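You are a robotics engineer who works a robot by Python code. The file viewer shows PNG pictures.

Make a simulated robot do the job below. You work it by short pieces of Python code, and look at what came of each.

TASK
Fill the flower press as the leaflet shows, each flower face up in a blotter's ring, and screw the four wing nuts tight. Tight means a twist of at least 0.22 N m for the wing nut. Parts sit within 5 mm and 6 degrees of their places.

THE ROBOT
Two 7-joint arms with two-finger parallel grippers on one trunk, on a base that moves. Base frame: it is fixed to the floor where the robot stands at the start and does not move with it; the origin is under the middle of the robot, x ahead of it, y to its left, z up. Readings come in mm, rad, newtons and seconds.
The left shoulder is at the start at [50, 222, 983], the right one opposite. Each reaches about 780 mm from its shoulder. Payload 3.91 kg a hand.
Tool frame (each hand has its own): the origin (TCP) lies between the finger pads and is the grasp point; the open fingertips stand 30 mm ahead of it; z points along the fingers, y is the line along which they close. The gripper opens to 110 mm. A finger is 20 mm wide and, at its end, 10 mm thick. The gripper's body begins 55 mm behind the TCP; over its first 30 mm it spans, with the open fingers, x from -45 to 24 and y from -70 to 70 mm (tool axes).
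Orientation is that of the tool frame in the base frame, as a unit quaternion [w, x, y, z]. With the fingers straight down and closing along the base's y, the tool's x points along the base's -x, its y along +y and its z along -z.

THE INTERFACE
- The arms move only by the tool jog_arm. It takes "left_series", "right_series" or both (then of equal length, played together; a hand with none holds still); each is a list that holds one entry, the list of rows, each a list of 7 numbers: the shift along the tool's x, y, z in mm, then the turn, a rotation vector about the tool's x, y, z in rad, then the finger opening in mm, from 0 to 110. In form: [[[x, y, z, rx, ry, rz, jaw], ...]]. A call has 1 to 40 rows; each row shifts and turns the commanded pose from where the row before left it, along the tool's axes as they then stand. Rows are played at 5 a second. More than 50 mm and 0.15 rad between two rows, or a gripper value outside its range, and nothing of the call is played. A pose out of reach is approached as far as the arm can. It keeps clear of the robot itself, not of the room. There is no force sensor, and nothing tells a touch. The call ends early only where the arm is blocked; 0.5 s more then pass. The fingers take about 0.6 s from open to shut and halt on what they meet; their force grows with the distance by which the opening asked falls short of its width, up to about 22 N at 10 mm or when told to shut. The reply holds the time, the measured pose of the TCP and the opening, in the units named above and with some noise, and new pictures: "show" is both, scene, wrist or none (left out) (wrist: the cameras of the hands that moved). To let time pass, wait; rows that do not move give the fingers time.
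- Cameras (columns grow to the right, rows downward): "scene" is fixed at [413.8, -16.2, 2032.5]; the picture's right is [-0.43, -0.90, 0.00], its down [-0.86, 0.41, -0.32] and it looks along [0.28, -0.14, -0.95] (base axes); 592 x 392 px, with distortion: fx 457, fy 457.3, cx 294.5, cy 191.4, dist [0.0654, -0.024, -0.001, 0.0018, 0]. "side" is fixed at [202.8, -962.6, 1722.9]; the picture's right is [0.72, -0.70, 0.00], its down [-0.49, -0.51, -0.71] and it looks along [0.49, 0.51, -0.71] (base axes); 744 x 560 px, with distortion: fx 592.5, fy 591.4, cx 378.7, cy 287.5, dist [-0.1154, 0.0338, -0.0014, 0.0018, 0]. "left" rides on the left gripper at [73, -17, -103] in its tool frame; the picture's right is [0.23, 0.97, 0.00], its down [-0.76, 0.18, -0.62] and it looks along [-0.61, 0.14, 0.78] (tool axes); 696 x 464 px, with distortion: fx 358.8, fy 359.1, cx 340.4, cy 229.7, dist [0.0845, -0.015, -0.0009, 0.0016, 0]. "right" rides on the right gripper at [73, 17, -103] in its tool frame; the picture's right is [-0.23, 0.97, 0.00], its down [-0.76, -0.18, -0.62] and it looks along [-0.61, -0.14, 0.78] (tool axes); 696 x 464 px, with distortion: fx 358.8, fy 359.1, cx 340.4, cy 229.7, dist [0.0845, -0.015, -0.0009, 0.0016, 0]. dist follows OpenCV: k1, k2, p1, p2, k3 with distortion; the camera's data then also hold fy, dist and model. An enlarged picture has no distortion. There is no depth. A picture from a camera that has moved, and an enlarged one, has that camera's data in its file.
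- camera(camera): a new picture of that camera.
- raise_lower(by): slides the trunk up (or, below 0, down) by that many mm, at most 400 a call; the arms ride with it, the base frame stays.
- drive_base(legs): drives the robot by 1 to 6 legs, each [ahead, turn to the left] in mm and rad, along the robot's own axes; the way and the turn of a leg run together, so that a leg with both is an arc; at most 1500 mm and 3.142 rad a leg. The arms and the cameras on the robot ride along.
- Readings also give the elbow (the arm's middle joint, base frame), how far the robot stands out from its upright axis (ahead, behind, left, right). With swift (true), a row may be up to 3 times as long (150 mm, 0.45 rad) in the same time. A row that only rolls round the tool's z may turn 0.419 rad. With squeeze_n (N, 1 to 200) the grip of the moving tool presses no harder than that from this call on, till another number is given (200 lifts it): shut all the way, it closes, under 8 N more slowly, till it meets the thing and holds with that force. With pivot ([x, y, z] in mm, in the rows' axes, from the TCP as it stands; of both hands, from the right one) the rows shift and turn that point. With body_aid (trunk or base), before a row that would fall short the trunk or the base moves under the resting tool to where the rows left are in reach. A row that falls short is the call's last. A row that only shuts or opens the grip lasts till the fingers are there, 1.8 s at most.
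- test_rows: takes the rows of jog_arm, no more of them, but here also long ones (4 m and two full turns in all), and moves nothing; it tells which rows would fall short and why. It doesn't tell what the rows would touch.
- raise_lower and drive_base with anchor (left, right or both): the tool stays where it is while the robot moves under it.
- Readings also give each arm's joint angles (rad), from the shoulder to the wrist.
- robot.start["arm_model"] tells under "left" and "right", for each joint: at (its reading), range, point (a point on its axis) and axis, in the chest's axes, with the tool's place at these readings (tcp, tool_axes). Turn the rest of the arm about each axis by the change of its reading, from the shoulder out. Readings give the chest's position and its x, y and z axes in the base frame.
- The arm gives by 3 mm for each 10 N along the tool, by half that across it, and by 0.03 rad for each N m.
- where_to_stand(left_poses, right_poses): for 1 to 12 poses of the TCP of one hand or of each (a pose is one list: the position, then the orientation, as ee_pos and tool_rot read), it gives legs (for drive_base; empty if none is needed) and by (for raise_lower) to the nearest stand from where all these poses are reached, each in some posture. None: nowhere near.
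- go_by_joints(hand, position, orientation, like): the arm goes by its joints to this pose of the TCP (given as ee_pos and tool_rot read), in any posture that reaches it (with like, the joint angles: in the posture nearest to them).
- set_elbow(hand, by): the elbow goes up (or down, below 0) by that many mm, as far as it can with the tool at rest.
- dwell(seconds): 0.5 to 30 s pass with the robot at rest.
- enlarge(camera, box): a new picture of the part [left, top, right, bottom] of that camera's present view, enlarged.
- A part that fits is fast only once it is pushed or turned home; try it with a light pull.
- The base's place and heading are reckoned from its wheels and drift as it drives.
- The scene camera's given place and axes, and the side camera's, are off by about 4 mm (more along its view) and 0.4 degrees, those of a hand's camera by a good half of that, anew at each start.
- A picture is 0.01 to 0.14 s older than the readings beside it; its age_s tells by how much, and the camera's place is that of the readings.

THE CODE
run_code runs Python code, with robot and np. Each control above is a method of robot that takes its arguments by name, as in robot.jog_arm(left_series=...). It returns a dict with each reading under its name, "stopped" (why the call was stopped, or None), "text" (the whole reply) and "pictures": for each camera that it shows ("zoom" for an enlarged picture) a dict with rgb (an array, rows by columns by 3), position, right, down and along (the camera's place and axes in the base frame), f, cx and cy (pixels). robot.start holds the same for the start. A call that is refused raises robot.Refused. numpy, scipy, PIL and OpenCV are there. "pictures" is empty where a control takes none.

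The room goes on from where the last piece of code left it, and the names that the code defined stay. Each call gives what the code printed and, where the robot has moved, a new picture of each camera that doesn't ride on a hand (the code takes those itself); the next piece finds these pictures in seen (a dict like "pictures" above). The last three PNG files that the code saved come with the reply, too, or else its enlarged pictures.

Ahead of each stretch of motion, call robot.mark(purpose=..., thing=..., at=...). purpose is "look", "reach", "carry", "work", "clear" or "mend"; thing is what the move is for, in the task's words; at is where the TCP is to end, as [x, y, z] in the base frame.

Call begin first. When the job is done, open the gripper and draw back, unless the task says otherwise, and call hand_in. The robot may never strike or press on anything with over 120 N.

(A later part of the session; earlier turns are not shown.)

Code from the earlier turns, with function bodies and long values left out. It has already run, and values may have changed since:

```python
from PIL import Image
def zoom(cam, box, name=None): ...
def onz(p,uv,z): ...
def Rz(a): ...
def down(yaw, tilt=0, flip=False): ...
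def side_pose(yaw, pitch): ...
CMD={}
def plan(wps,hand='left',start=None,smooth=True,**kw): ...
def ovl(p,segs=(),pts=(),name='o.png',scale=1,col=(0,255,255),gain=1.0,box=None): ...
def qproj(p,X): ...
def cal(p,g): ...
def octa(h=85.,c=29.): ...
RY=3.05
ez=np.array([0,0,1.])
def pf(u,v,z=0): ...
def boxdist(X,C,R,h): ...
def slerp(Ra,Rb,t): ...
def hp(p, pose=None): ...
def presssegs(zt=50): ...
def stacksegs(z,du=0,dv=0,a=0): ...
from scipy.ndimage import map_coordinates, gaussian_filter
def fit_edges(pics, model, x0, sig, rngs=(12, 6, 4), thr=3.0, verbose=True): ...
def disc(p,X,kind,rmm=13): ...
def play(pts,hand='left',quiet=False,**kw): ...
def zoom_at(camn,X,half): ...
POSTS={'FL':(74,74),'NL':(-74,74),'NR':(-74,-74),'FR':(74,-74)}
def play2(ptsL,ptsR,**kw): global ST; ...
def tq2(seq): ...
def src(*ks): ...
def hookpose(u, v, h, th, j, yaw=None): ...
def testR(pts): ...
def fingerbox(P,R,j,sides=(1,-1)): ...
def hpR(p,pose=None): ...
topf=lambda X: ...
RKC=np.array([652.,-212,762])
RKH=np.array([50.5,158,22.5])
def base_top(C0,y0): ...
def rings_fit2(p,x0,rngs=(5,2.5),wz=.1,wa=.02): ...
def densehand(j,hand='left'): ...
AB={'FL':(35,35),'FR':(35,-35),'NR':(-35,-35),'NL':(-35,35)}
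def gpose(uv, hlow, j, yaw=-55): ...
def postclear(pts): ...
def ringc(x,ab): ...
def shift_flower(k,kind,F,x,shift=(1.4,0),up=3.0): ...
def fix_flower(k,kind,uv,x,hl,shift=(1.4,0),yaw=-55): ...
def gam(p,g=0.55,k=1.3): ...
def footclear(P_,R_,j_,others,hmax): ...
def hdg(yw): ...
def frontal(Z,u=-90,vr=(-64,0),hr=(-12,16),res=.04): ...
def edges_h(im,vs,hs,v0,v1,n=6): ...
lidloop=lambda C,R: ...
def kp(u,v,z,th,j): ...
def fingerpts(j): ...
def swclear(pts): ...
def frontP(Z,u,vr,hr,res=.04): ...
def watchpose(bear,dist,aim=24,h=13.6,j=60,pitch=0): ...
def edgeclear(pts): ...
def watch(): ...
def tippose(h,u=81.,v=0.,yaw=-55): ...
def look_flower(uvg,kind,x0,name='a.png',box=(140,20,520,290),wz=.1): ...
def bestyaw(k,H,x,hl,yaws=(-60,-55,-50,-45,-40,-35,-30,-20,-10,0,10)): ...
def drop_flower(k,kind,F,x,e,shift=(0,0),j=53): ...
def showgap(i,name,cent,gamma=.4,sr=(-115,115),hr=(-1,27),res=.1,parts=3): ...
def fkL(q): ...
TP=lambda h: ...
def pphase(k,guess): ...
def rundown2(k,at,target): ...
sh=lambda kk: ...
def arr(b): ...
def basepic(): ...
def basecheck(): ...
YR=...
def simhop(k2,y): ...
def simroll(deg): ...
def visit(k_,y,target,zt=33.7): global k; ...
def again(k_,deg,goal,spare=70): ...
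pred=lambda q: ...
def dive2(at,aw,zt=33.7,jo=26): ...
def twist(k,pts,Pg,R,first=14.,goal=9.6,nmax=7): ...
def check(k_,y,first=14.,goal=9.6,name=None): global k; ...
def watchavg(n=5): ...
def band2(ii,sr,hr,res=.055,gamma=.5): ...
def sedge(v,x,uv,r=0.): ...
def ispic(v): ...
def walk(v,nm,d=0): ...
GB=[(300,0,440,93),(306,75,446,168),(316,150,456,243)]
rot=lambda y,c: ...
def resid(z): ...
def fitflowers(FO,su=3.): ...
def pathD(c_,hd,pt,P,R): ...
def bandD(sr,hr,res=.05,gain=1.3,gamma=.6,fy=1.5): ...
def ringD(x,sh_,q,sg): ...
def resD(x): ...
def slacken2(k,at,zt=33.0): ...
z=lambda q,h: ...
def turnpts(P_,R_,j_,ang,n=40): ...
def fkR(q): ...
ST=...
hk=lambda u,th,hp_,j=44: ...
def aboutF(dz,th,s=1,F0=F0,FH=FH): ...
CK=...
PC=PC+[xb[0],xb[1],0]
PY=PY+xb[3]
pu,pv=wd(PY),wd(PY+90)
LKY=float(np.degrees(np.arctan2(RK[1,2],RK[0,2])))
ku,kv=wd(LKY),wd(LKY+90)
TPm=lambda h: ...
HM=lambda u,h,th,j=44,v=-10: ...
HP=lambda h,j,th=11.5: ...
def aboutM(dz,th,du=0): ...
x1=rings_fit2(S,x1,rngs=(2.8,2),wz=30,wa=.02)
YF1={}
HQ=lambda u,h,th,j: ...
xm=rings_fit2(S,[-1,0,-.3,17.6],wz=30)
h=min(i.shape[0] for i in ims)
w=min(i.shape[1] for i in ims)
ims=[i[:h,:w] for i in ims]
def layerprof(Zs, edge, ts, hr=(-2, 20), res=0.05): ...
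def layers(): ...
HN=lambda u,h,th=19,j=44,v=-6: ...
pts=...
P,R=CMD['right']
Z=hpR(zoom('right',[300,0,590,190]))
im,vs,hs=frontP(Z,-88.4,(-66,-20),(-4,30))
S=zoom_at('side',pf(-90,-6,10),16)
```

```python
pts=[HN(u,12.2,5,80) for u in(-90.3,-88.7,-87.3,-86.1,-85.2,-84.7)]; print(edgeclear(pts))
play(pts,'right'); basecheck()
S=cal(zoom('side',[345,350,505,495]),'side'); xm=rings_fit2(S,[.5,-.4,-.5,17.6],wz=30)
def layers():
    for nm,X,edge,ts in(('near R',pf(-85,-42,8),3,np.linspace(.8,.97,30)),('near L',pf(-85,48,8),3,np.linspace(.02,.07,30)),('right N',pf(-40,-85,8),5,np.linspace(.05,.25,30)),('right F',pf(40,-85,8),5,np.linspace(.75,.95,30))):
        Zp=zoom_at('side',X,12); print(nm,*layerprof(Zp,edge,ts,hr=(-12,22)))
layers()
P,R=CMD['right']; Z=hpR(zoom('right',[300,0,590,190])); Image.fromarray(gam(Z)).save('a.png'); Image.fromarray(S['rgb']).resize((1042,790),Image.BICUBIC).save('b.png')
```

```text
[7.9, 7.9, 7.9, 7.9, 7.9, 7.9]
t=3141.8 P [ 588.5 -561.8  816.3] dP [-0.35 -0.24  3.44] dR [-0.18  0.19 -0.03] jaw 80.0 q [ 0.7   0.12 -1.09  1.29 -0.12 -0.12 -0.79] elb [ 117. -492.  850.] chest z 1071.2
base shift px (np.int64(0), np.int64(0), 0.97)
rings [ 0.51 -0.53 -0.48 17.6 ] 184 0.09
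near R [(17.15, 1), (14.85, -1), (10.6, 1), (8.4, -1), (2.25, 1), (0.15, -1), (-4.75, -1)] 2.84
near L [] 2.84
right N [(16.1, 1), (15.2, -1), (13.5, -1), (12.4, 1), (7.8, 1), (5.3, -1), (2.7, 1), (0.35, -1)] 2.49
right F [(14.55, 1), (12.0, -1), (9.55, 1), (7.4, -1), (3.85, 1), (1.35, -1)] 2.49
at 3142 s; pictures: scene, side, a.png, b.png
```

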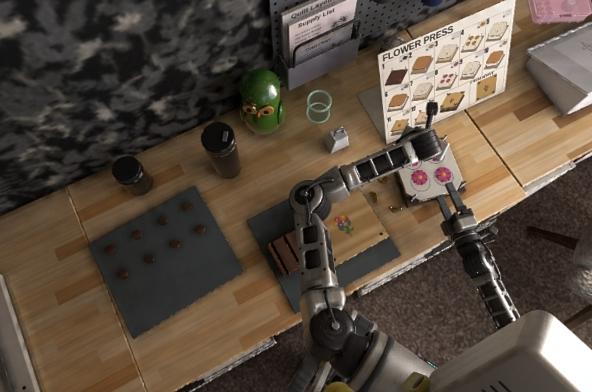

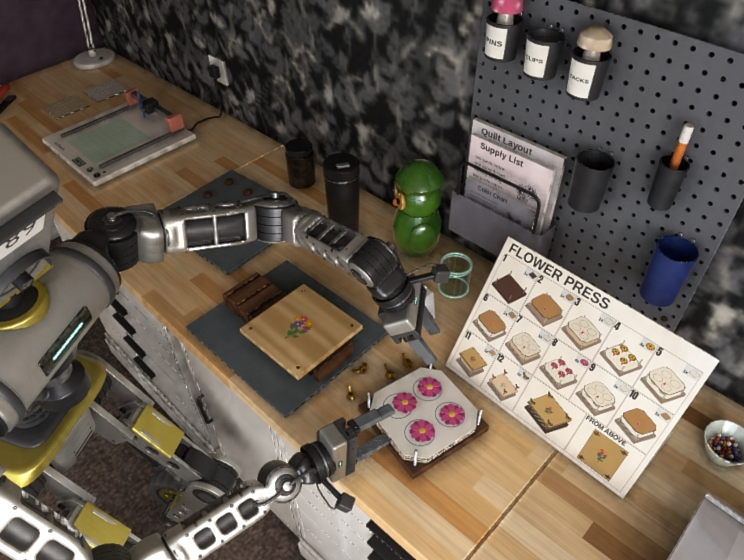

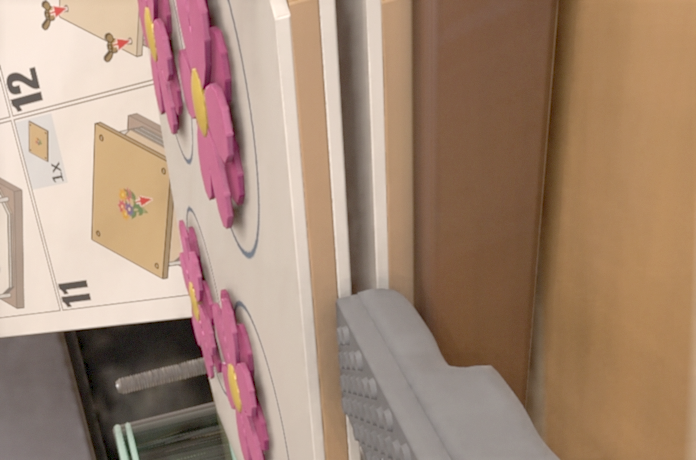

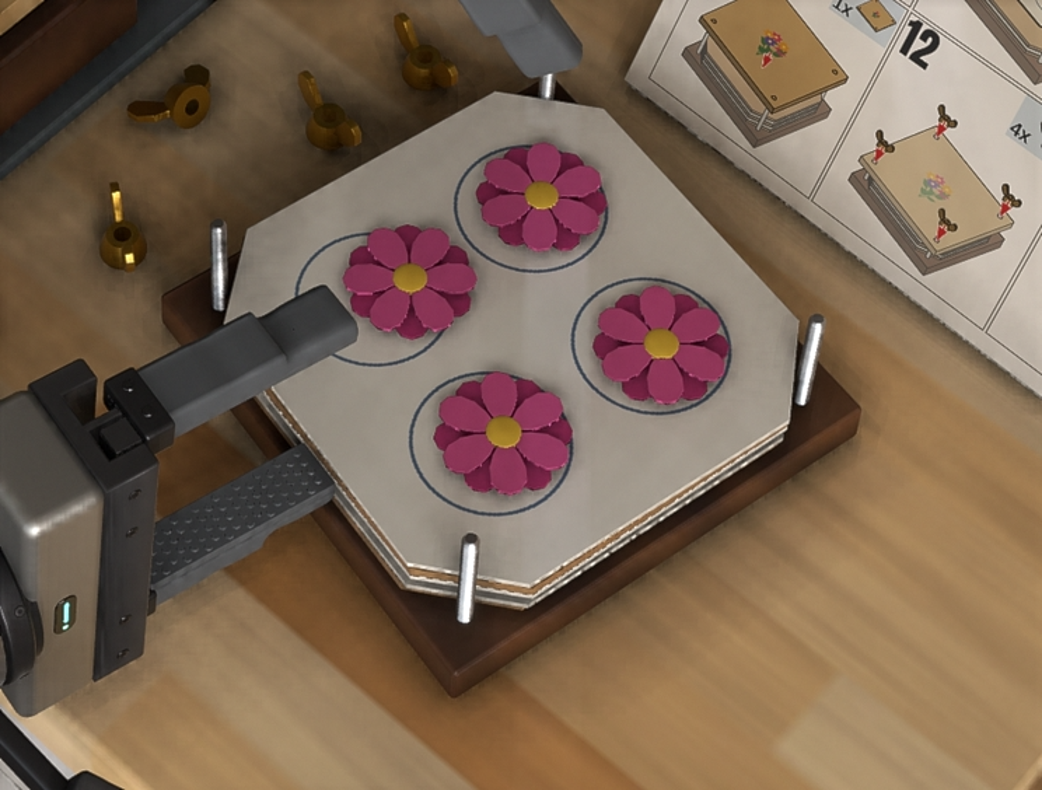

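```python
play([HN(u,12.2,5,80) for u in(-84.1,-83.6,-83.5)],'right'); basecheck()
S=cal(zoom('side',[345,350,505,495]),'side'); xm=rings_fit2(S,[1.5,-.4,-.5,17.6],wz=30); layers()
PF={}
for k,uv in dict(FL=(541,195),FR=(661,343),NR=(503,432),NL=(409,277)).items():
    X=onz(S,(np.array(uv)+.5)/1.4-.5,PC[2]+17.6+3.7)+pu*1; uv2,r_=disc(S,X,'p'); PF[k]=topf(onz(S,uv2,X[2]))[:2]
for k in PF: print(k,'off nominal',PF[k]-AB[k],'off ring',PF[k]-ringc(xm,AB[k]),'ring off nominal',ringc(xm,AB[k])-AB[k])
for k in PF: o=bestyaw(k,PF,xm,19.3,yaws=(-70,-62,-55,-47,-40,-30))
Image.fromarray(S['rgb']).save('b.png')
```

```text
t=3142.5 P [ 589.  -561.7  814.5] dP [-1.03  0.06  1.64] dR [-0.18  0.19 -0.03] jaw 80.1 q [ 0.7   0.12 -1.09  1.29 -0.12 -0.12 -0.79] elb [ 118. -496.  852.] chest z 1071.1
base shift px (np.int64(0), np.int64(0), 0.97)
rings [ 1.9  -0.74 -0.36 17.6 ] 188 0.1
near R [(21.3, 1), (19.0, -1), (14.7, 1), (12.5, -1), (6.3, 1), (4.2, -1), (-0.6, -1)] 2.84
near L [] 2.84
right N [(15.35, 1), (14.45, -1), (12.75, -1), (6.8, 1), (4.5, -1), (1.95, 1), (-0.45, -1)] 2.49
right F [(14.25, 1), (11.65, -1), (9.1, 1), (6.95, -1), (3.5, 1), (0.95, -1)] 2.49
FL off nominal [ 7.09 -0.66] off ring [4.97 0.31] ring off nominal [ 2.12 -0.96]
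FR off nominal [ 3.28 -4.36] off ring [ 1.6  -3.39] ring off nominal [ 1.68 -0.96]
NR off nominal [ 6.09 -1.45] off ring [ 4.41 -0.93] ring off nominal [ 1.68 -0.52]
NL off nominal [16.25 -2.76] off ring [14.12 -2.24] ring off nominal [ 2.13 -0.52]
FL (-70, 2.3, 7.5, 7.5, 4.4)
FL (-62, 3.8, 10.4, 12.4, 9.1)
FL (-55, 5.2, 11.4, 16.9, 13.4)
FL (-47, 6.5, 11.5, 18.1, 18.5)
FL (-40, 5.8, 10.9, 14.9, 17.5)
FL (-30, 6.8, 11.2, 12.0, 14.2)
FR (-70, 30.5, 29.7, 15.6, 13.5)
FR (-62, 35.5, 36.2, 20.4, 17.9)
FR (-55, 39.6, 41.4, 25.0, 22.1)
FR (-47, 34.5, 36.1, 22.4, 19.7)
FR (-40, 29.8, 30.4, 18.7, 16.3)
FR (-30, 26.3, 28.0, 14.4, 12.5)
NR (-70, 13.3, 12.5, 11.2, 16.7)
NR (-62, 13.5, 12.9, 15.6, 20.6)
NR (-55, 13.0, 13.3, 20.0, 18.7)
NR (-47, 10.8, 11.9, 15.5, 14.8)
NR (-40, 9.7, 9.2, 12.1, 12.0)
NR (-30, 9.7, 8.3, 8.6, 9.7)
NL (-70, 27.4, 30.0, 3.3, 18.5)
NL (-62, 26.1, 30.1, 7.6, 22.1)
NL (-55, 26.6, 28.9, 11.9, 24.3)
NL (-47, 25.9, 29.7, 11.5, 19.7)
NL (-40, 26.7, 29.9, 8.8, 16.3)
NL (-30, 26.2, 28.1, 6.9, 12.5)
at 3143 s; pictures: scene, side, b.png
```

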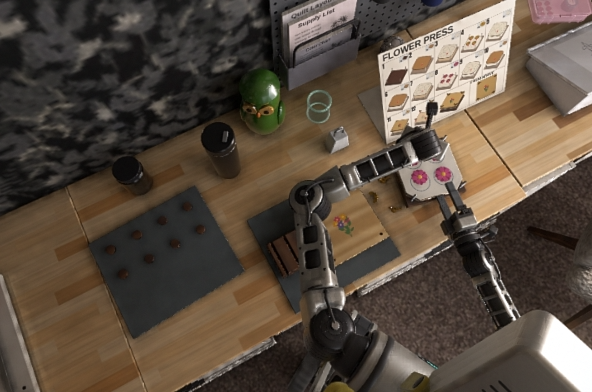

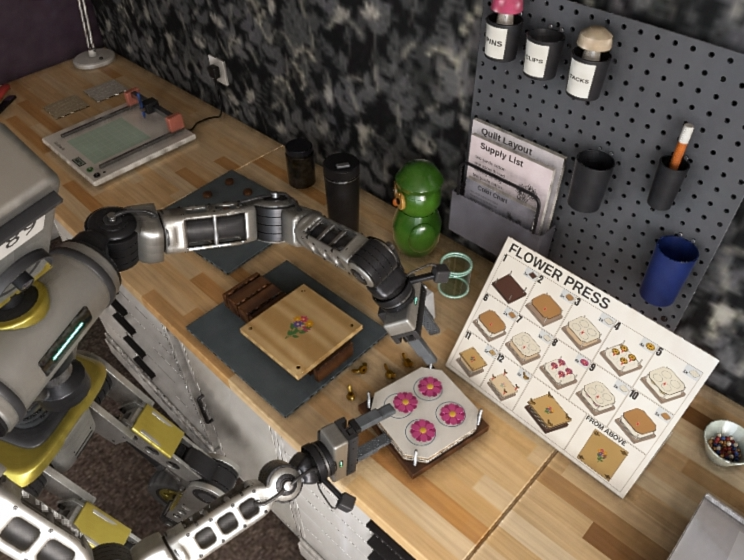

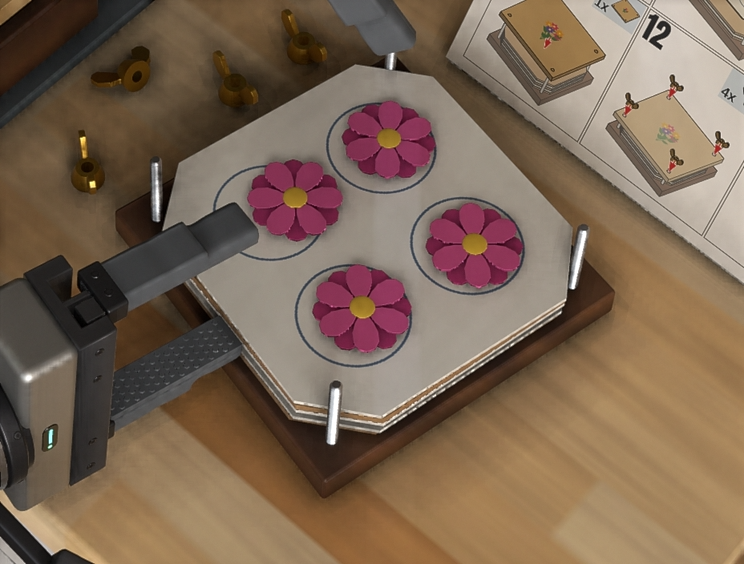

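```python
TG=dict(NL=(0.5,-0.2),FL=(1.6,-.5),NR=(-.4,-.5),FR=(.6,0.6)); SHF={k:np.array(AB[k])+TG[k]-ringc(xm,AB[k]) for k in TG}; print(SHF)
x1b=np.array([0.0,-1.0,0.42,6]); YF2={k:ringc(x1b,AB[k])+Rz(.97)[:2,:2]@(YF1[k]-ringc(x1,AB[k])) for k in AB}; print({k:(YF2[k]-AB[k]).round(2) for k in AB})
P,R=CMD['right']; WB=watchpose(26,365,30,h=9.0,j=50)
ptsR=plan([(P-pu*16+ez*1,R,78),(P-pu*66-pv*16-ez*2,slerp(R,WB[1],.3),66),(WB[0]+[4,30,5],slerp(R,WB[1],.9),52),WB],hand='right',v=30,acc=8)
print(WB[0],len(ptsR),testR(ptsR),edgeclear(ptsR))
offL=np.array([0.2,0.5]); xa=np.array([*(xm[:2]+offL),xm[2],18.4]); PH={k:PF[k]+offL for k in PF}; yw=-47
P,R=CMD['left']; uv=PH['FL']+hdg(yw)*.8; Pg,Rg_,_=gpose(uv,20.6,56,yw)
ptsL=plan([((P+Pg)/2+ez*8,slerp(R,Rg_,.7),56),(Pg+ez*22,Rg_,56),(Pg,Rg_,56)],v=20,acc=5)
print(len(ptsL),tq2(ptsL),postclear(ptsL))
n=max(len(ptsL),len(ptsR)); dd=[round(float(np.linalg.norm((a[0]+densehand(a[2])@a[1].T)[:,None]-(b[0]+densehand(b[2],'right')@b[1].T)[None],axis=2).min())) for a,b in zip(ptsL+[ptsL[-1]]*n,ptsR+[ptsR[-1]]*(n-len(ptsR)))]; print(dd)
assert min(edgeclear(ptsR))>6 and 'every' in testR(ptsR) and postclear(ptsL)>4.5 and min(dd)>20
robot.mark(purpose='mend',thing='pink flower',at=[float(v) for v in Pg])
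play2(ptsL,ptsR)
F,x2,r_=look_flower(PH['FL'],'p',xa); print('off pads',F-uv,'tip over blotter',20.6-x2[3],'from ring',F-ringc(x2,AB['FL']))
GBs,YRs=GB,YR; GB=[(306,45,462,149),(322,128,478,232),(330,185,486,289)]; YR=np.zeros(6)
i0=watch(); G=showgap(i0,'b.png',{'y'+k:(YF2[k],(11.5,4)) for k in YF2}); GB,YR=GBs,YRs
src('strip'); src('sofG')
```

```text
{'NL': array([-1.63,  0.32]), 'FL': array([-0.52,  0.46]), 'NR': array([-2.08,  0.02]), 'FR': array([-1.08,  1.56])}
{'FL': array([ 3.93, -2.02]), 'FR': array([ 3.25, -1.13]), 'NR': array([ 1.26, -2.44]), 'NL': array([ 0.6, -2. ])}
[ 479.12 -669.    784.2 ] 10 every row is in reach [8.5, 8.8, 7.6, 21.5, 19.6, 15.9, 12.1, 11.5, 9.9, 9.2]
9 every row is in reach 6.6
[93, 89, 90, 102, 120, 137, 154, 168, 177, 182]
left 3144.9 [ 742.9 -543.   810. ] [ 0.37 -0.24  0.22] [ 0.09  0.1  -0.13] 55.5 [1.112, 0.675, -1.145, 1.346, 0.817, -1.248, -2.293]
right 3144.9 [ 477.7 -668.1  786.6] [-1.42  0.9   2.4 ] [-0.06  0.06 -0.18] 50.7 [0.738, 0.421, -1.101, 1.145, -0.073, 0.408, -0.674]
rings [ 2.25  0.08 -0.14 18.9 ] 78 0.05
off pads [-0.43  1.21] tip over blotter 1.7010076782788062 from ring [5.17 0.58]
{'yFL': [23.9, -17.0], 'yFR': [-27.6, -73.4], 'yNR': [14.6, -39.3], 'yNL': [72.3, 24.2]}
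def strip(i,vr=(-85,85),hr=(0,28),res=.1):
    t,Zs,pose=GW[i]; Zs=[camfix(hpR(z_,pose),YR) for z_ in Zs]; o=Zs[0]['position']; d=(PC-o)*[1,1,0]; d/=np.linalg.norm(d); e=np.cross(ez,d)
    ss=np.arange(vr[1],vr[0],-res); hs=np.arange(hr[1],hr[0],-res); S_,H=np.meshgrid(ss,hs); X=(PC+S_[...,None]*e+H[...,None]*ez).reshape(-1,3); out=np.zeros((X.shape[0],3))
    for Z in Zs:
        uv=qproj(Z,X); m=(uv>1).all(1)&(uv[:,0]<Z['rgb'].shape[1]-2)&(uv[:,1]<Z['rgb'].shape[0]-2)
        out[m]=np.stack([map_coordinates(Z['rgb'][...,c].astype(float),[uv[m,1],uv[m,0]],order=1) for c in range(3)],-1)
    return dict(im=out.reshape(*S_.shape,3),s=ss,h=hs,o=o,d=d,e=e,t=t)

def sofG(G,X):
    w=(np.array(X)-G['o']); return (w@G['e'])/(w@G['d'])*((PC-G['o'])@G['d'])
at 3145 s; pictures: scene, side, a.png, b.png
```

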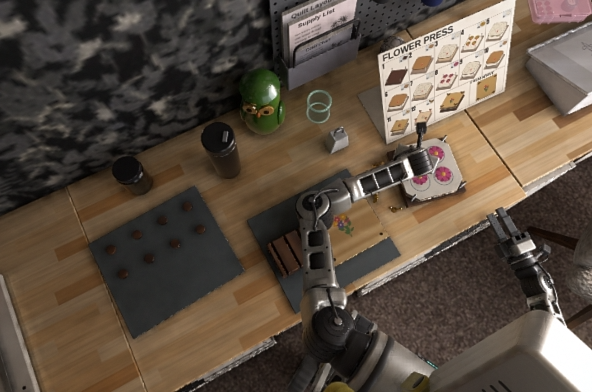

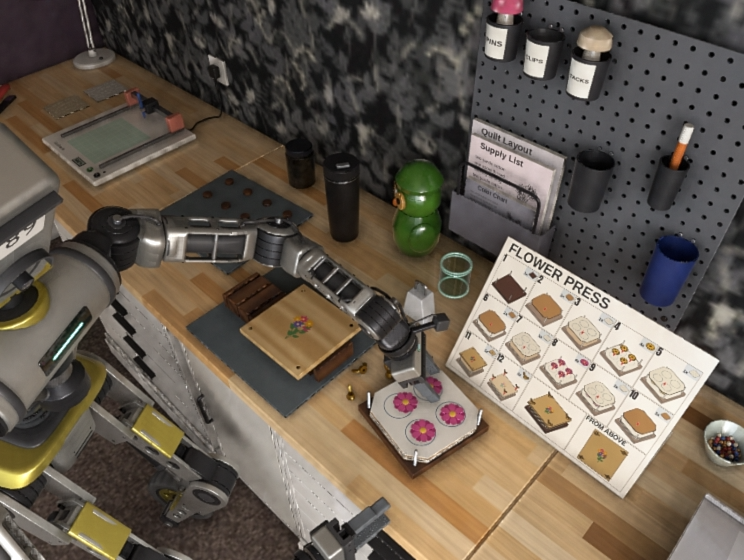

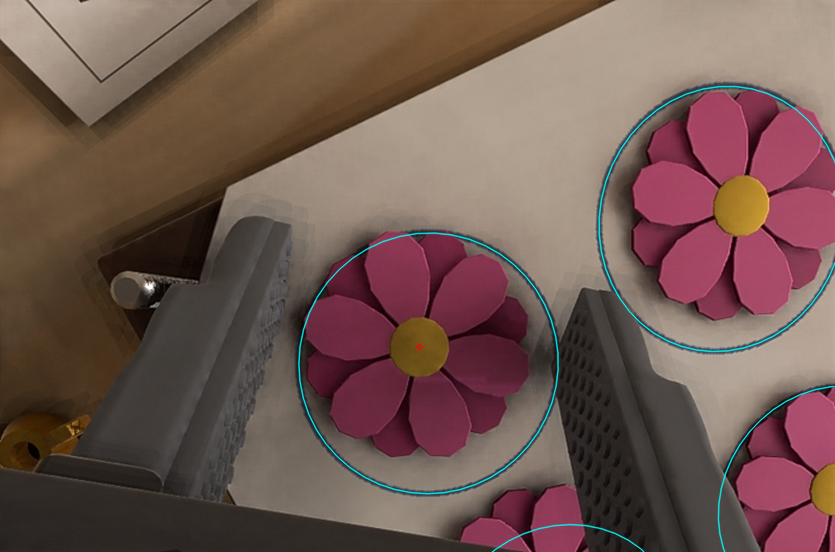

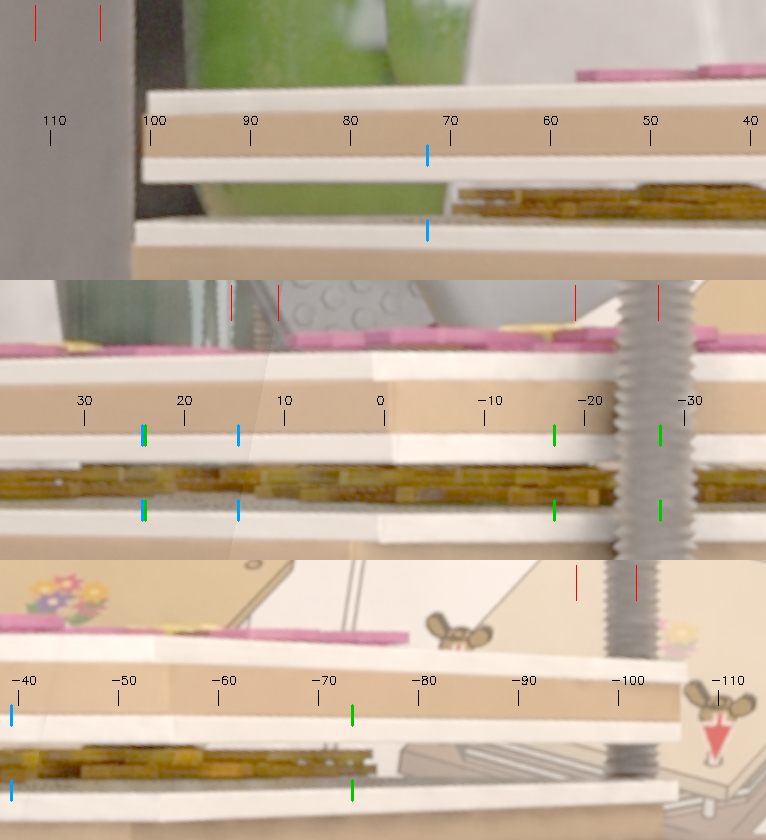

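```python
P,R=CMD['left']; e=(F+hdg(yw)*.6-uv)*.7; P=P+pu*e[0]+pv*e[1]
play([(P,R,56),(P,R,0)],quiet=True,squeeze_n=4)
F,x2,r_=look_flower(F,'p',x2); print('gripped',ST['left_opening'],F); assert 42<ST['left_opening']<50
F2,x2,e=shift_flower('FL','p',F,x2,SHF['FL']); assert np.linalg.norm(e)<3.5
F2,x2=drop_flower('FL','p',F2,x2,e,SHF['FL']); print('wanted',SHF['FL'])
for k in PF: PH[k]=ringc(x2,AB[k])+PF[k]-ringc(xm,AB[k])
PH['FL']=F2
```

```text
rings [ 2.03  0.03 -0.13 18.56] 79 0.05
gripped 45.7 [42.6  35.92]
rings [ 2.7  -1.35 -0.14 18.94] 81 0.04
FL held, off target by [-0.68  1.4 ] opening 46.0
rings [ 2.64 -1.04 -0.16 19.  ] 100 0.06
FL let go, from ring centre [-0.59  0.26]
wanted [-0.52  0.46]
at 3149 s; pictures: scene, side, a.png
```

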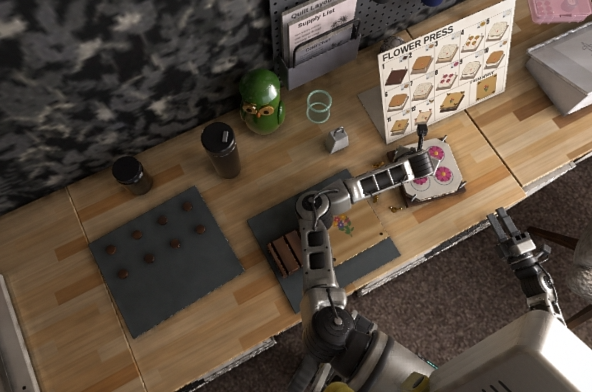

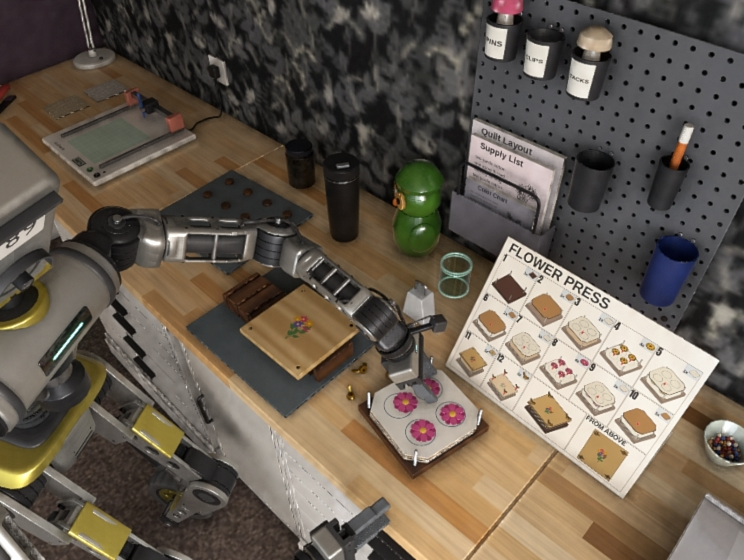

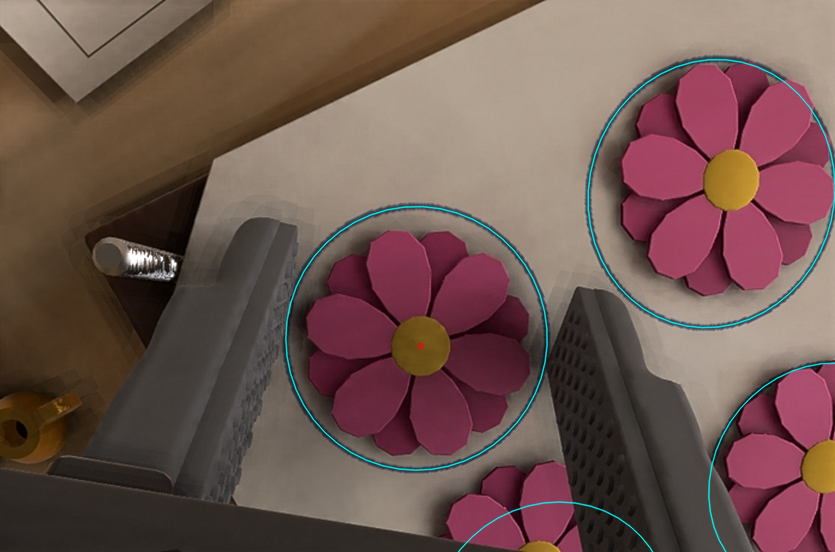

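```python
xa=np.array([1.6,-1.0,-.3,19.0]); PH['FR']=ringc(xa,AB['FR'])+PF['FR']-ringc(xm,AB['FR'])
F2,x2=fix_flower('FR','p',PH['FR']+hdg(-52)*.8,xa,20.9,shift=SHF['FR'],yaw=-52); PH['FR']=F2; print('wanted',SHF['FR'])
```

```text
FR 8 every row is in reach 12.4
rings [ 1.91  0.08 -0.3  18.42] 59 0.06
   before grip: flower off the pads by [-0.    2.01] tip over blotter 2.48
rings [ 2.2   0.14 -0.26 18.37] 38 0.05
   gripped 45.1 [ 41.54 -39.93]
rings [ 2.39  0.08 -0.22 17.63] 38 0.04
FR held, off target by [-0.28 -0.04] opening 44.8
rings [ 2.26 -0.03 -0.37 18.49] 53 0.04
FR let go, from ring centre [-1.15  1.71]
wanted [-1.08  1.56]
at 3154 s; pictures: scene, side, a.png
```

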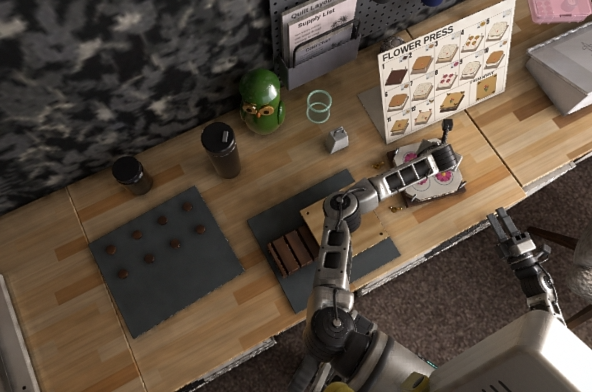

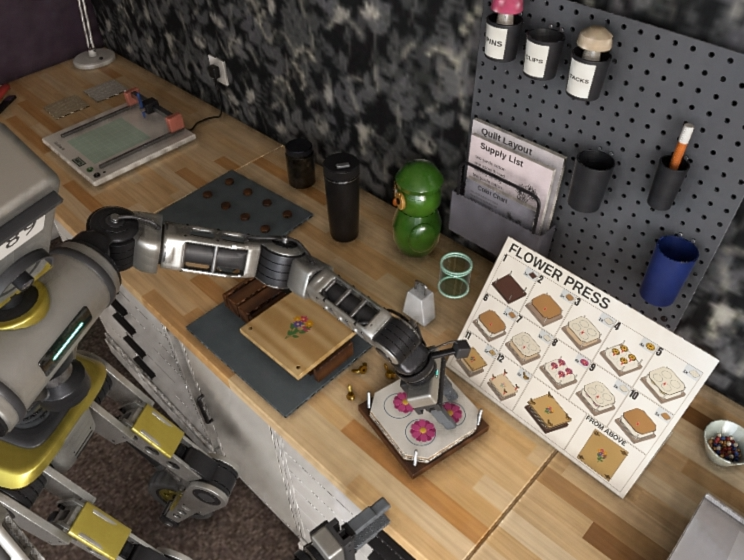

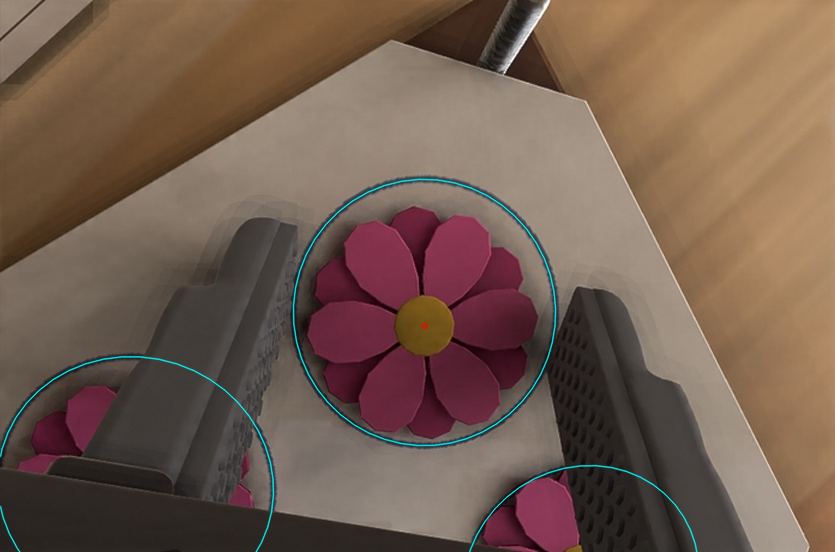

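```python
xa=np.array([2.3,-.6,-.3,18.6])
for k in('NL','NR'): PH[k]=ringc(xa,AB[k])+PF[k]-ringc(xm,AB[k])
for k in('FL','FR'): PH[k]=ringc(xa,AB[k])+SHF[k]
Pf,Rf,_=gpose(PH['NR']+.8*hdg(-54),20.3,57,-54); fc=footclear(Pf,Rf,57,PH,25); print(fc); assert min(v for k,v in fc.items() if k!='NR')>5
F2,x2=fix_flower('NR','p',PH['NR']+.8*hdg(-54),xa,20.4,shift=SHF['NR'],yaw=-54); PH['NR']=F2; print('wanted',SHF['NR'])
```

```text
{'FL': 34.5, 'FR': 15.8, 'NR': 5.0, 'NL': 19.3}
NR 7 every row is in reach 13.4
rings [ 3.65 -1.78 -0.45 17.62] 94 0.05
   before grip: flower off the pads by [ 1.03 -0.21] tip over blotter 2.78
rings [ 2.22 -2.7  -0.49 18.36] 82 0.05
   gripped 45.0 [-26.89 -36.97]
rings [ 1.58 -2.65 -0.5  18.5 ] 89 0.05
NR held, off target by [ 0.62 -0.06] opening 45.0
rings [ 1.77 -2.58 -0.48 18.14] 92 0.05
NR let go, from ring centre [-2.08  0.07]
wanted [-2.08  0.02]
at 3160 s; pictures: scene, side, a.png
```

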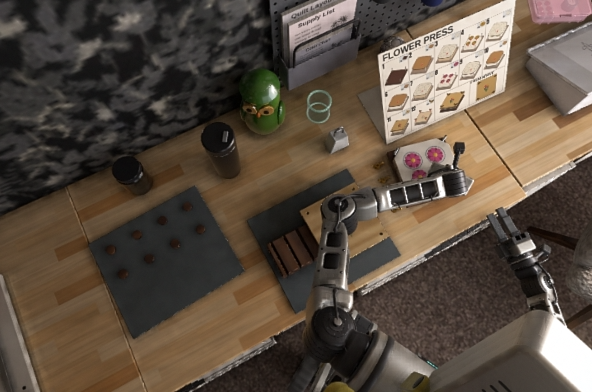

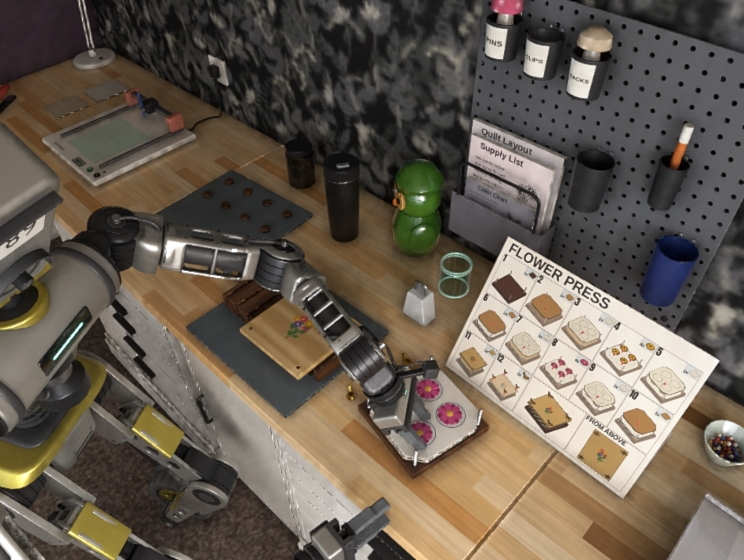

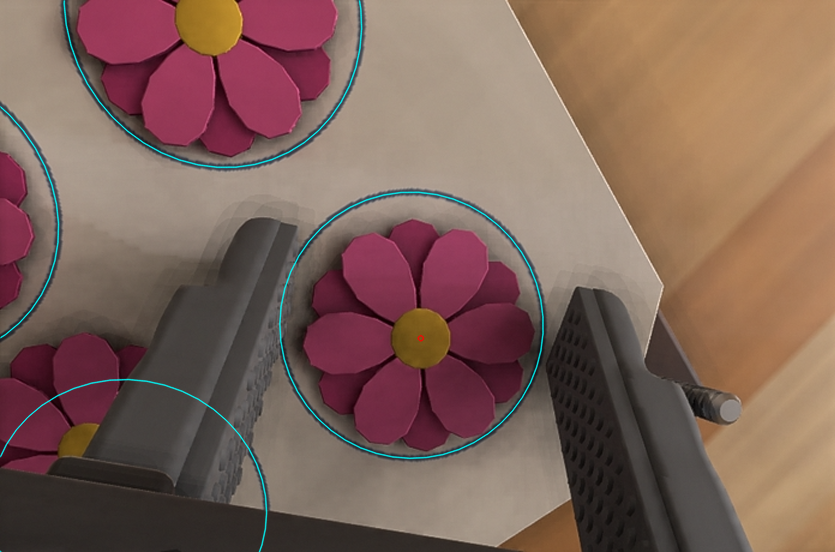

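```python
xa=np.array([1.9,-1.2,-.4,18.4])
PH['NL']=ringc(xa,AB['NL'])+PF['NL']-ringc(xm,AB['NL'])
for k in('FL','FR','NR'): PH[k]=ringc(xa,AB[k])+SHF[k]
o=bestyaw('NL',PH,xa,20.2,yaws=(-55,-50,-45,-40))
Pf,Rf,_=gpose(PH['NL']+.8*hdg(-48),20.2,57,-48); fc=footclear(Pf,Rf,57,PH,25); print(fc); assert min(v for k,v in fc.items() if k!='NL')>5
F2,x2=fix_flower('NL','p',PH['NL']+.8*hdg(-48),xa,20.3,shift=SHF['NL'],yaw=-48); PH['NL']=F2; print('wanted',SHF['NL'])
```

```text
NL (-55, 27.5, 29.6, 7.5, 20.3)
NL (-50, 26.9, 29.8, 10.8, 17.6)
NL (-45, 26.8, 30.8, 9.0, 15.2)
NL (-40, 27.6, 30.5, 7.8, 13.1)
{'FL': 12.4, 'FR': 54.7, 'NR': 10.1, 'NL': 5.0}
NL 8 every row is in reach 9.8
rings [ 2.48 -2.39 -0.49 19.14] 116 0.07
   before grip: flower off the pads by [ 0.34 -0.37] tip over blotter 1.16
rings [ 2.71 -2.1  -0.44 19.54] 126 0.06
   gripped 46.3 [-17.31  31.58]
rings [ 1.74 -1.72 -0.46 18.54] 128 0.07
NL held, off target by [ 0.83 -0.52] opening 46.5
rings [ 1.28 -1.34 -0.49 18.97] 131 0.06
NL let go, from ring centre [-0.94  0.08]
wanted [-1.63  0.32]
at 3166 s; pictures: scene, side, a.png
```

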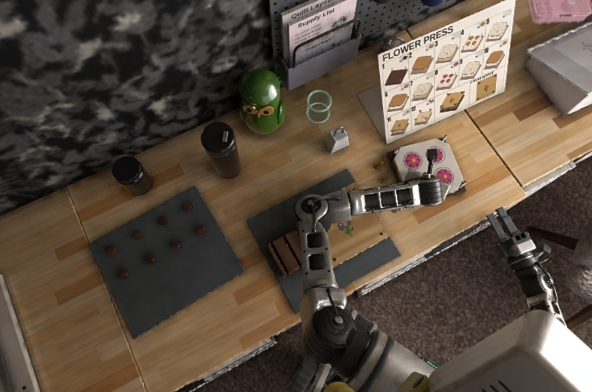

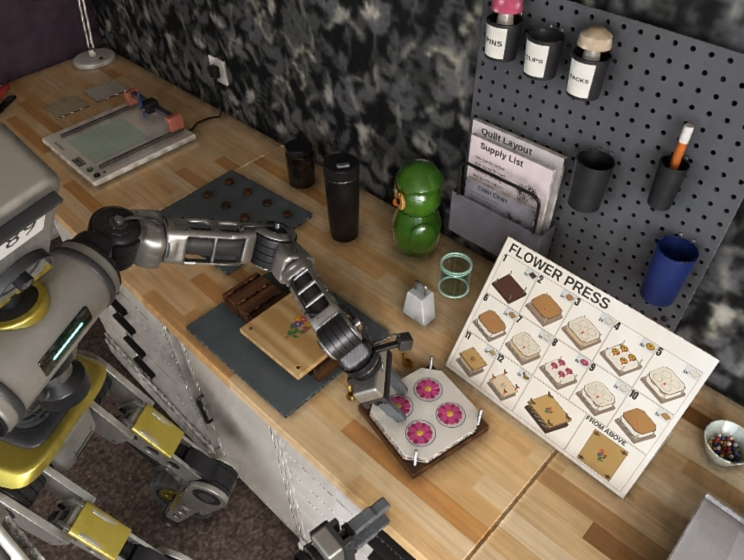

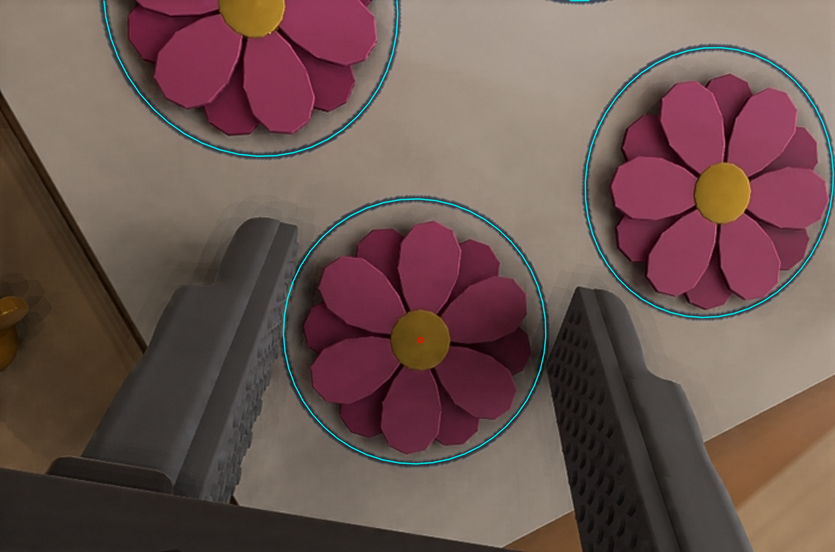

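```python
KR=np.array([ku,kv,ez]).T; K0=CK-[0,0,6]
P,R=CMD['left']; RV=down(-10,30,True); PV=pf(-30,20,190)
ptsL=plan([(P+ez*14,R,53),(P+ez*45+(PV-P)*[.1,.1,0],R,53),(PV,RV,0)],v=30,acc=7)
print(len(ptsL),tq2(ptsL),postclear(ptsL),[round(p[2]) for p in ptsL])
P,R=CMD['right']; Pa,Ra,_=kp(-132,-2,812.5,6.2,62)
ptsR=plan([(P+[0,70,16],slerp(R,Ra,.2),54),(np.array([492,-440,816.]),slerp(R,Ra,.75),59),(Pa-ku*10-kv*30+ez*1,Ra,62),(Pa,Ra,62)],hand='right',v=42,acc=10)
nx=[kp(-104,-2,813.6,6.2,62),kp(-88,-2,813.2,6.2,62)]
ec=edgeclear(ptsR+nx); sc=swclear(ptsR+nx); print(len(ptsR),testR(ptsR+nx),ec); print(sc); print([round(float(boxdist(p[0]+fingerpts(p[2])@p[1].T,RKC,Rz(RY),RKH).min())) for p in nx])
n=max(len(ptsL),len(ptsR)); dd=[round(float(np.linalg.norm((a[0]+densehand(a[2])@a[1].T)[:,None]-(b[0]+densehand(b[2],'right')@b[1].T)[None],axis=2).min())) for a,b in zip(ptsL+[ptsL[-1]]*n,ptsR+[ptsR[-1]]*(n-len(ptsR)))]; print(dd)
assert min(ec)>4 and min(sc[:-2])>6 and min(dd)>40 and 'every' in testR(ptsR+nx) and 'every' in tq2(ptsL) and postclear(ptsL)>8
robot.mark(purpose='mend',thing='lid',at=[float(v) for v in nx[-1][0]])
play2(ptsL,ptsR)
S=cal(zoom('side',[345,350,505,495]),'side'); xm=rings_fit2(S,xm,rngs=(2.8,2),wz=30,wa=.02); PF1_={}
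xb=fit_edges([S],base_top(PC,PY),[0,0,0,0],(3,3,.01,1.5),rngs=(6,4,3))
for k in AB:
    X=pf(*ringc(xm,AB[k]),17.6+3.7); uv,_=disc(S,X,'p'); PF1_[k]=topf(onz(S,uv,X[2]))[:2]; print(k,'from ring',(PF1_[k]-ringc(xm,AB[k])).round(2),'from nominal',(PF1_[k]-AB[k]).round(2))
layers()
Lf=hp(robot.camera(camera='left')['pictures']['left']); ovl(Lf,presssegs(49.5)[:4],name='c.png',scale=1.3)
P,R=CMD['right']; Z=hpR(zoom('right',(230,20,530,220))); Rk=side_pose(LKY,0); ovl(Z,fingerbox(P,R,62)+lidloop(CK,Rk),name='a.png',scale=1.3,gain=1.3)
im,vs,hs=frontal(Z,u=-90,vr=(-70,-10),hr=(-16,22))
for v0 in(-55,-40): print(v0,edges_h(im,vs,hs,v0,v0+6,8))
Image.fromarray(S['rgb']).save('b.png')
```

```text
10 every row is in reach 37.8 [53, 53, 53, 46, 35, 24, 15, 7, 2, 0]
13 every row is in reach [11.3, 15.4, 20.5, 24.2, 27.8, 31.0, 32.3, 31.2, 25.8, 24.4, 22.7, 22.1, 21.8, 9.9, 9.5]
[290.4, 272.4, 245.4, 209.0, 169.2, 129.8, 91.6, 57.9, 39.9, 32.8, 27.2, 22.5, 20.0, 6.3, 4.6]
[30, 14]
[134, 123, 105, 89, 101, 124, 141, 158, 171, 191, 209, 221, 228]
left 3168.7 [ 672.9 -550.7  948.3] [-0.3 -0.9  0.1] [0.13 0.22 0.29] 17.1 [1.361, 0.415, -1.084, 1.351, 0.724, -1.925, -1.639]
right 3168.7 [ 518.3 -281.9  816.8] [-1.23 -0.36  4.3 ] [-0.28 -0.01 -0.16] 62.3 [0.229, 0.093, -1.306, 1.861, -0.421, -0.454, -0.922]
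rings [ 0.85 -2.16 -0.36 17.6 ] 295 0.11
fit [-0.02 -0.   -0.   -0.  ] n [60] med 0.05
FL from ring [-0.79  0.  ] from nominal [ 0.28 -2.38]
FR from ring [-1.37  1.45] from nominal [-0.75 -0.94]
NR from ring [-2.52 -0.33] from nominal [-1.89 -2.27]
NL from ring [-1.22 -0.19] from nominal [-0.15 -2.13]
near R [(18.3, 1), (15.95, -1), (14.65, 1), (12.45, -1), (6.25, 1), (4.2, -1), (-0.65, -1)] 2.84
near L [(20.35, 1), (17.95, -1), (16.7, 1), (11.95, 1), (9.6, -1), (4.7, 1), (2.45, -1), (-0.2, -1)] 2.84
right N [(11.95, 1), (11.05, -1), (9.3, -1), (6.65, 1), (4.45, -1), (1.95, 1), (-0.45, -1)] 2.49
right F [(10.85, 1), (6.9, -1), (3.4, 1), (0.95, -1)] 2.49
-55 [(12.2, 4.7), (10.76, 3.9), (9.64, 4.6), (-2.12, 17.9), (-4.92, 20.9), (-7.04, 25.2), (-10.8, 3.6), (-11.12, 3.7)]
-40 [(12.4, 36.0), (11.8, 6.5), (10.84, 3.6), (10.12, 3.1), (9.68, 5.7), (-2.08, 19.1), (-4.88, 23.8), (-7.04, 36.5)]
at 3169 s; pictures: scene, side, c.png, a.png, b.png
```

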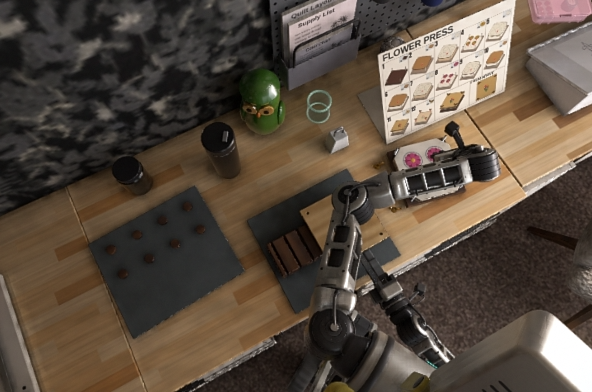

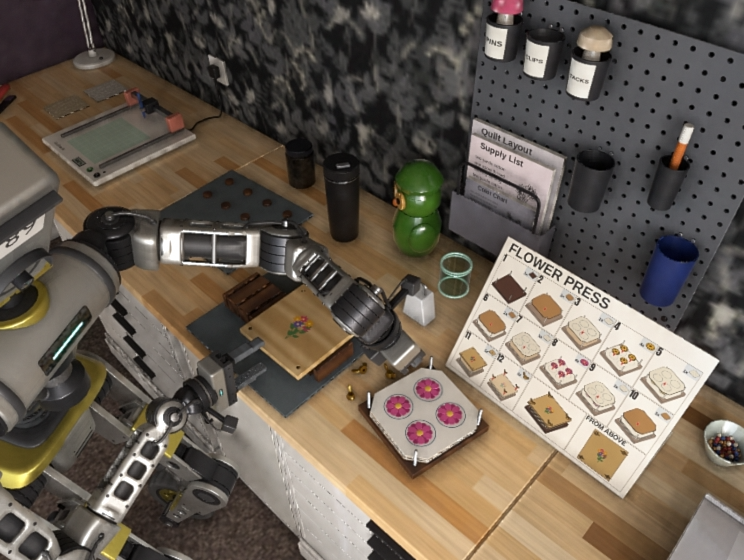

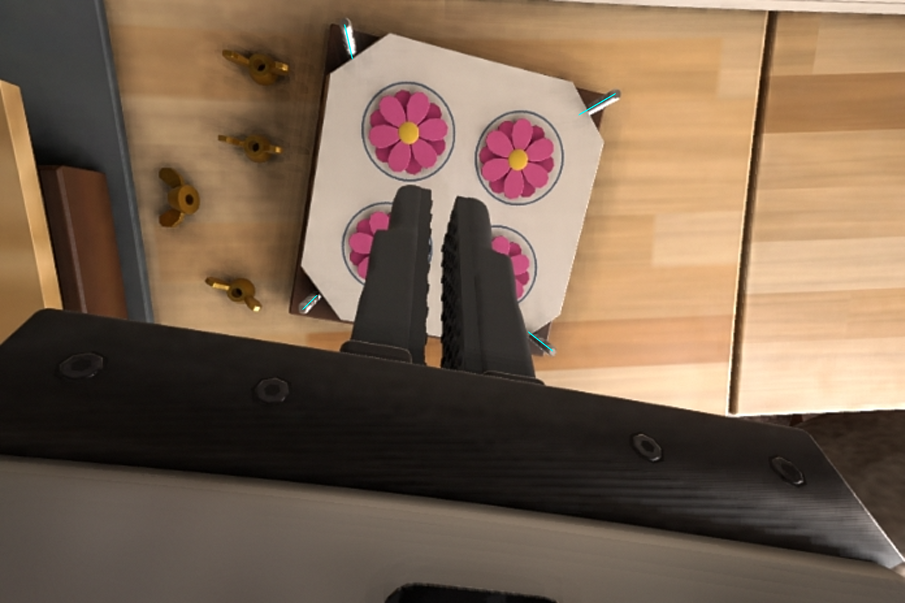

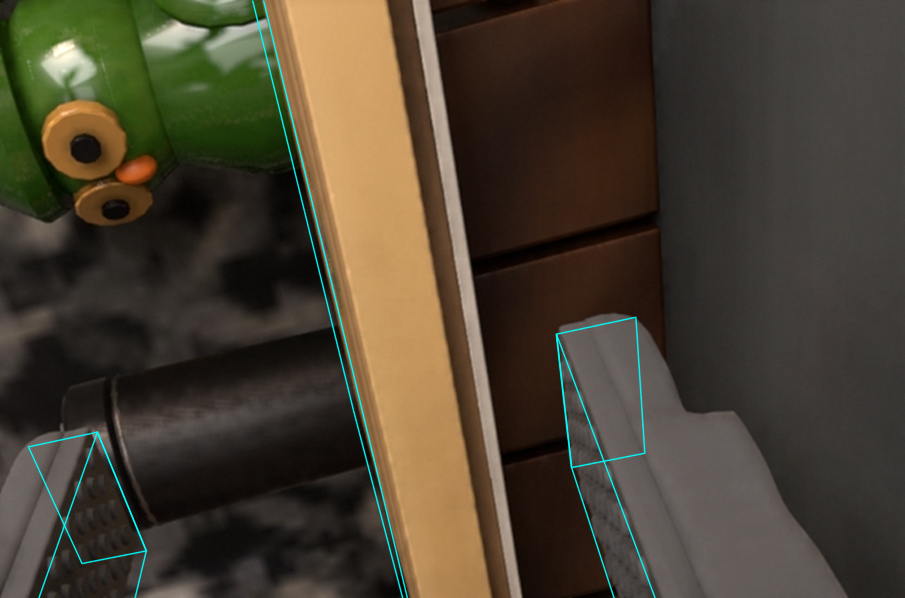

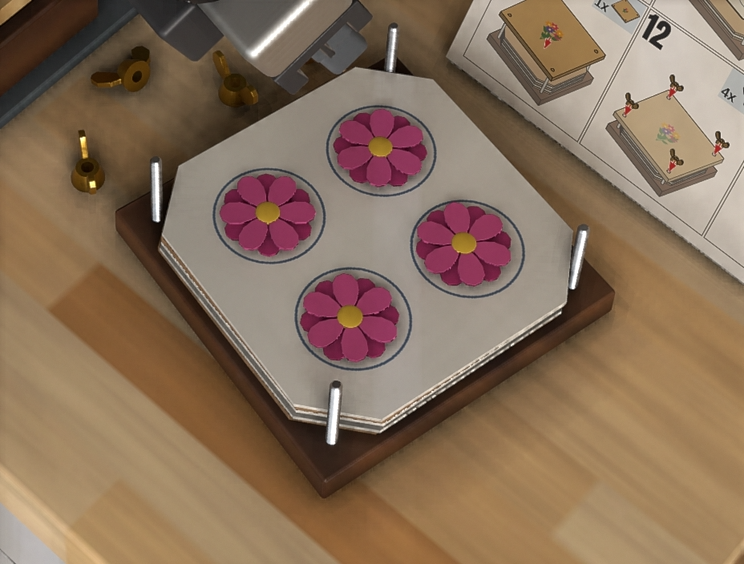

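```python
P,R=CMD['left']; PV0=(P.copy(),R.copy()); Pt,Rt,_=tippose(22.5,-4,-2,yaw=-10)
pts=plan([(Pt+ez*25,Rt,0),(Pt,Rt,0)],v=34,acc=7); print(len(pts),tq2(pts),postclear(pts),footclear(Pt-ez*5,Rt,0,PF1_,24))
HR_=CMD['right'][0]+densehand(62,'right')@CMD['right'][1].T; print(min(float(np.linalg.norm((a[0]+densehand(0)@a[1].T)[:,None]-HR_[None],axis=2).min()) for a in pts))
assert 'every' in tq2(pts) and postclear(pts)>8
robot.mark(purpose='mend',thing='blotter',at=[float(v) for v in Pt-ez*5])
play(pts)
Lz=hp(zoom('left',(120,0,560,300))); x2=rings_fit2(Lz,[*xm[:3],17.6],wz=.1,wa=.5); x2=rings_fit2(Lz,x2,rngs=(2.8,2),wz=.1,wa=.5); print('tip over blotter',22.5-x2[3]); Image.fromarray(Lz['rgb']).save('a.png')
```

```text
9 every row is in reach 29.1 {'FL': 14.1, 'FR': 12.9, 'NR': 15.6, 'NL': 14.1}
202.82916409411115
t=3171.5 P [ 687.1 -575.   811.4] dP [-1.72 -0.18 -0.28] dR [0.13 0.22 0.29] jaw 0.0 q [ 1.18  0.34 -1.17  1.11  0.6  -1.61 -1.62] elb [ 619. -271.  971.] chest z 1071.6
rings [ 1.66 -1.01 -0.59 18.46] 158 0.07
rings [ 1.66 -1.02 -0.58 18.45] 176 0.06
tip over blotter 4.052940648365123
at 3172 s; pictures: scene, side, a.png
```

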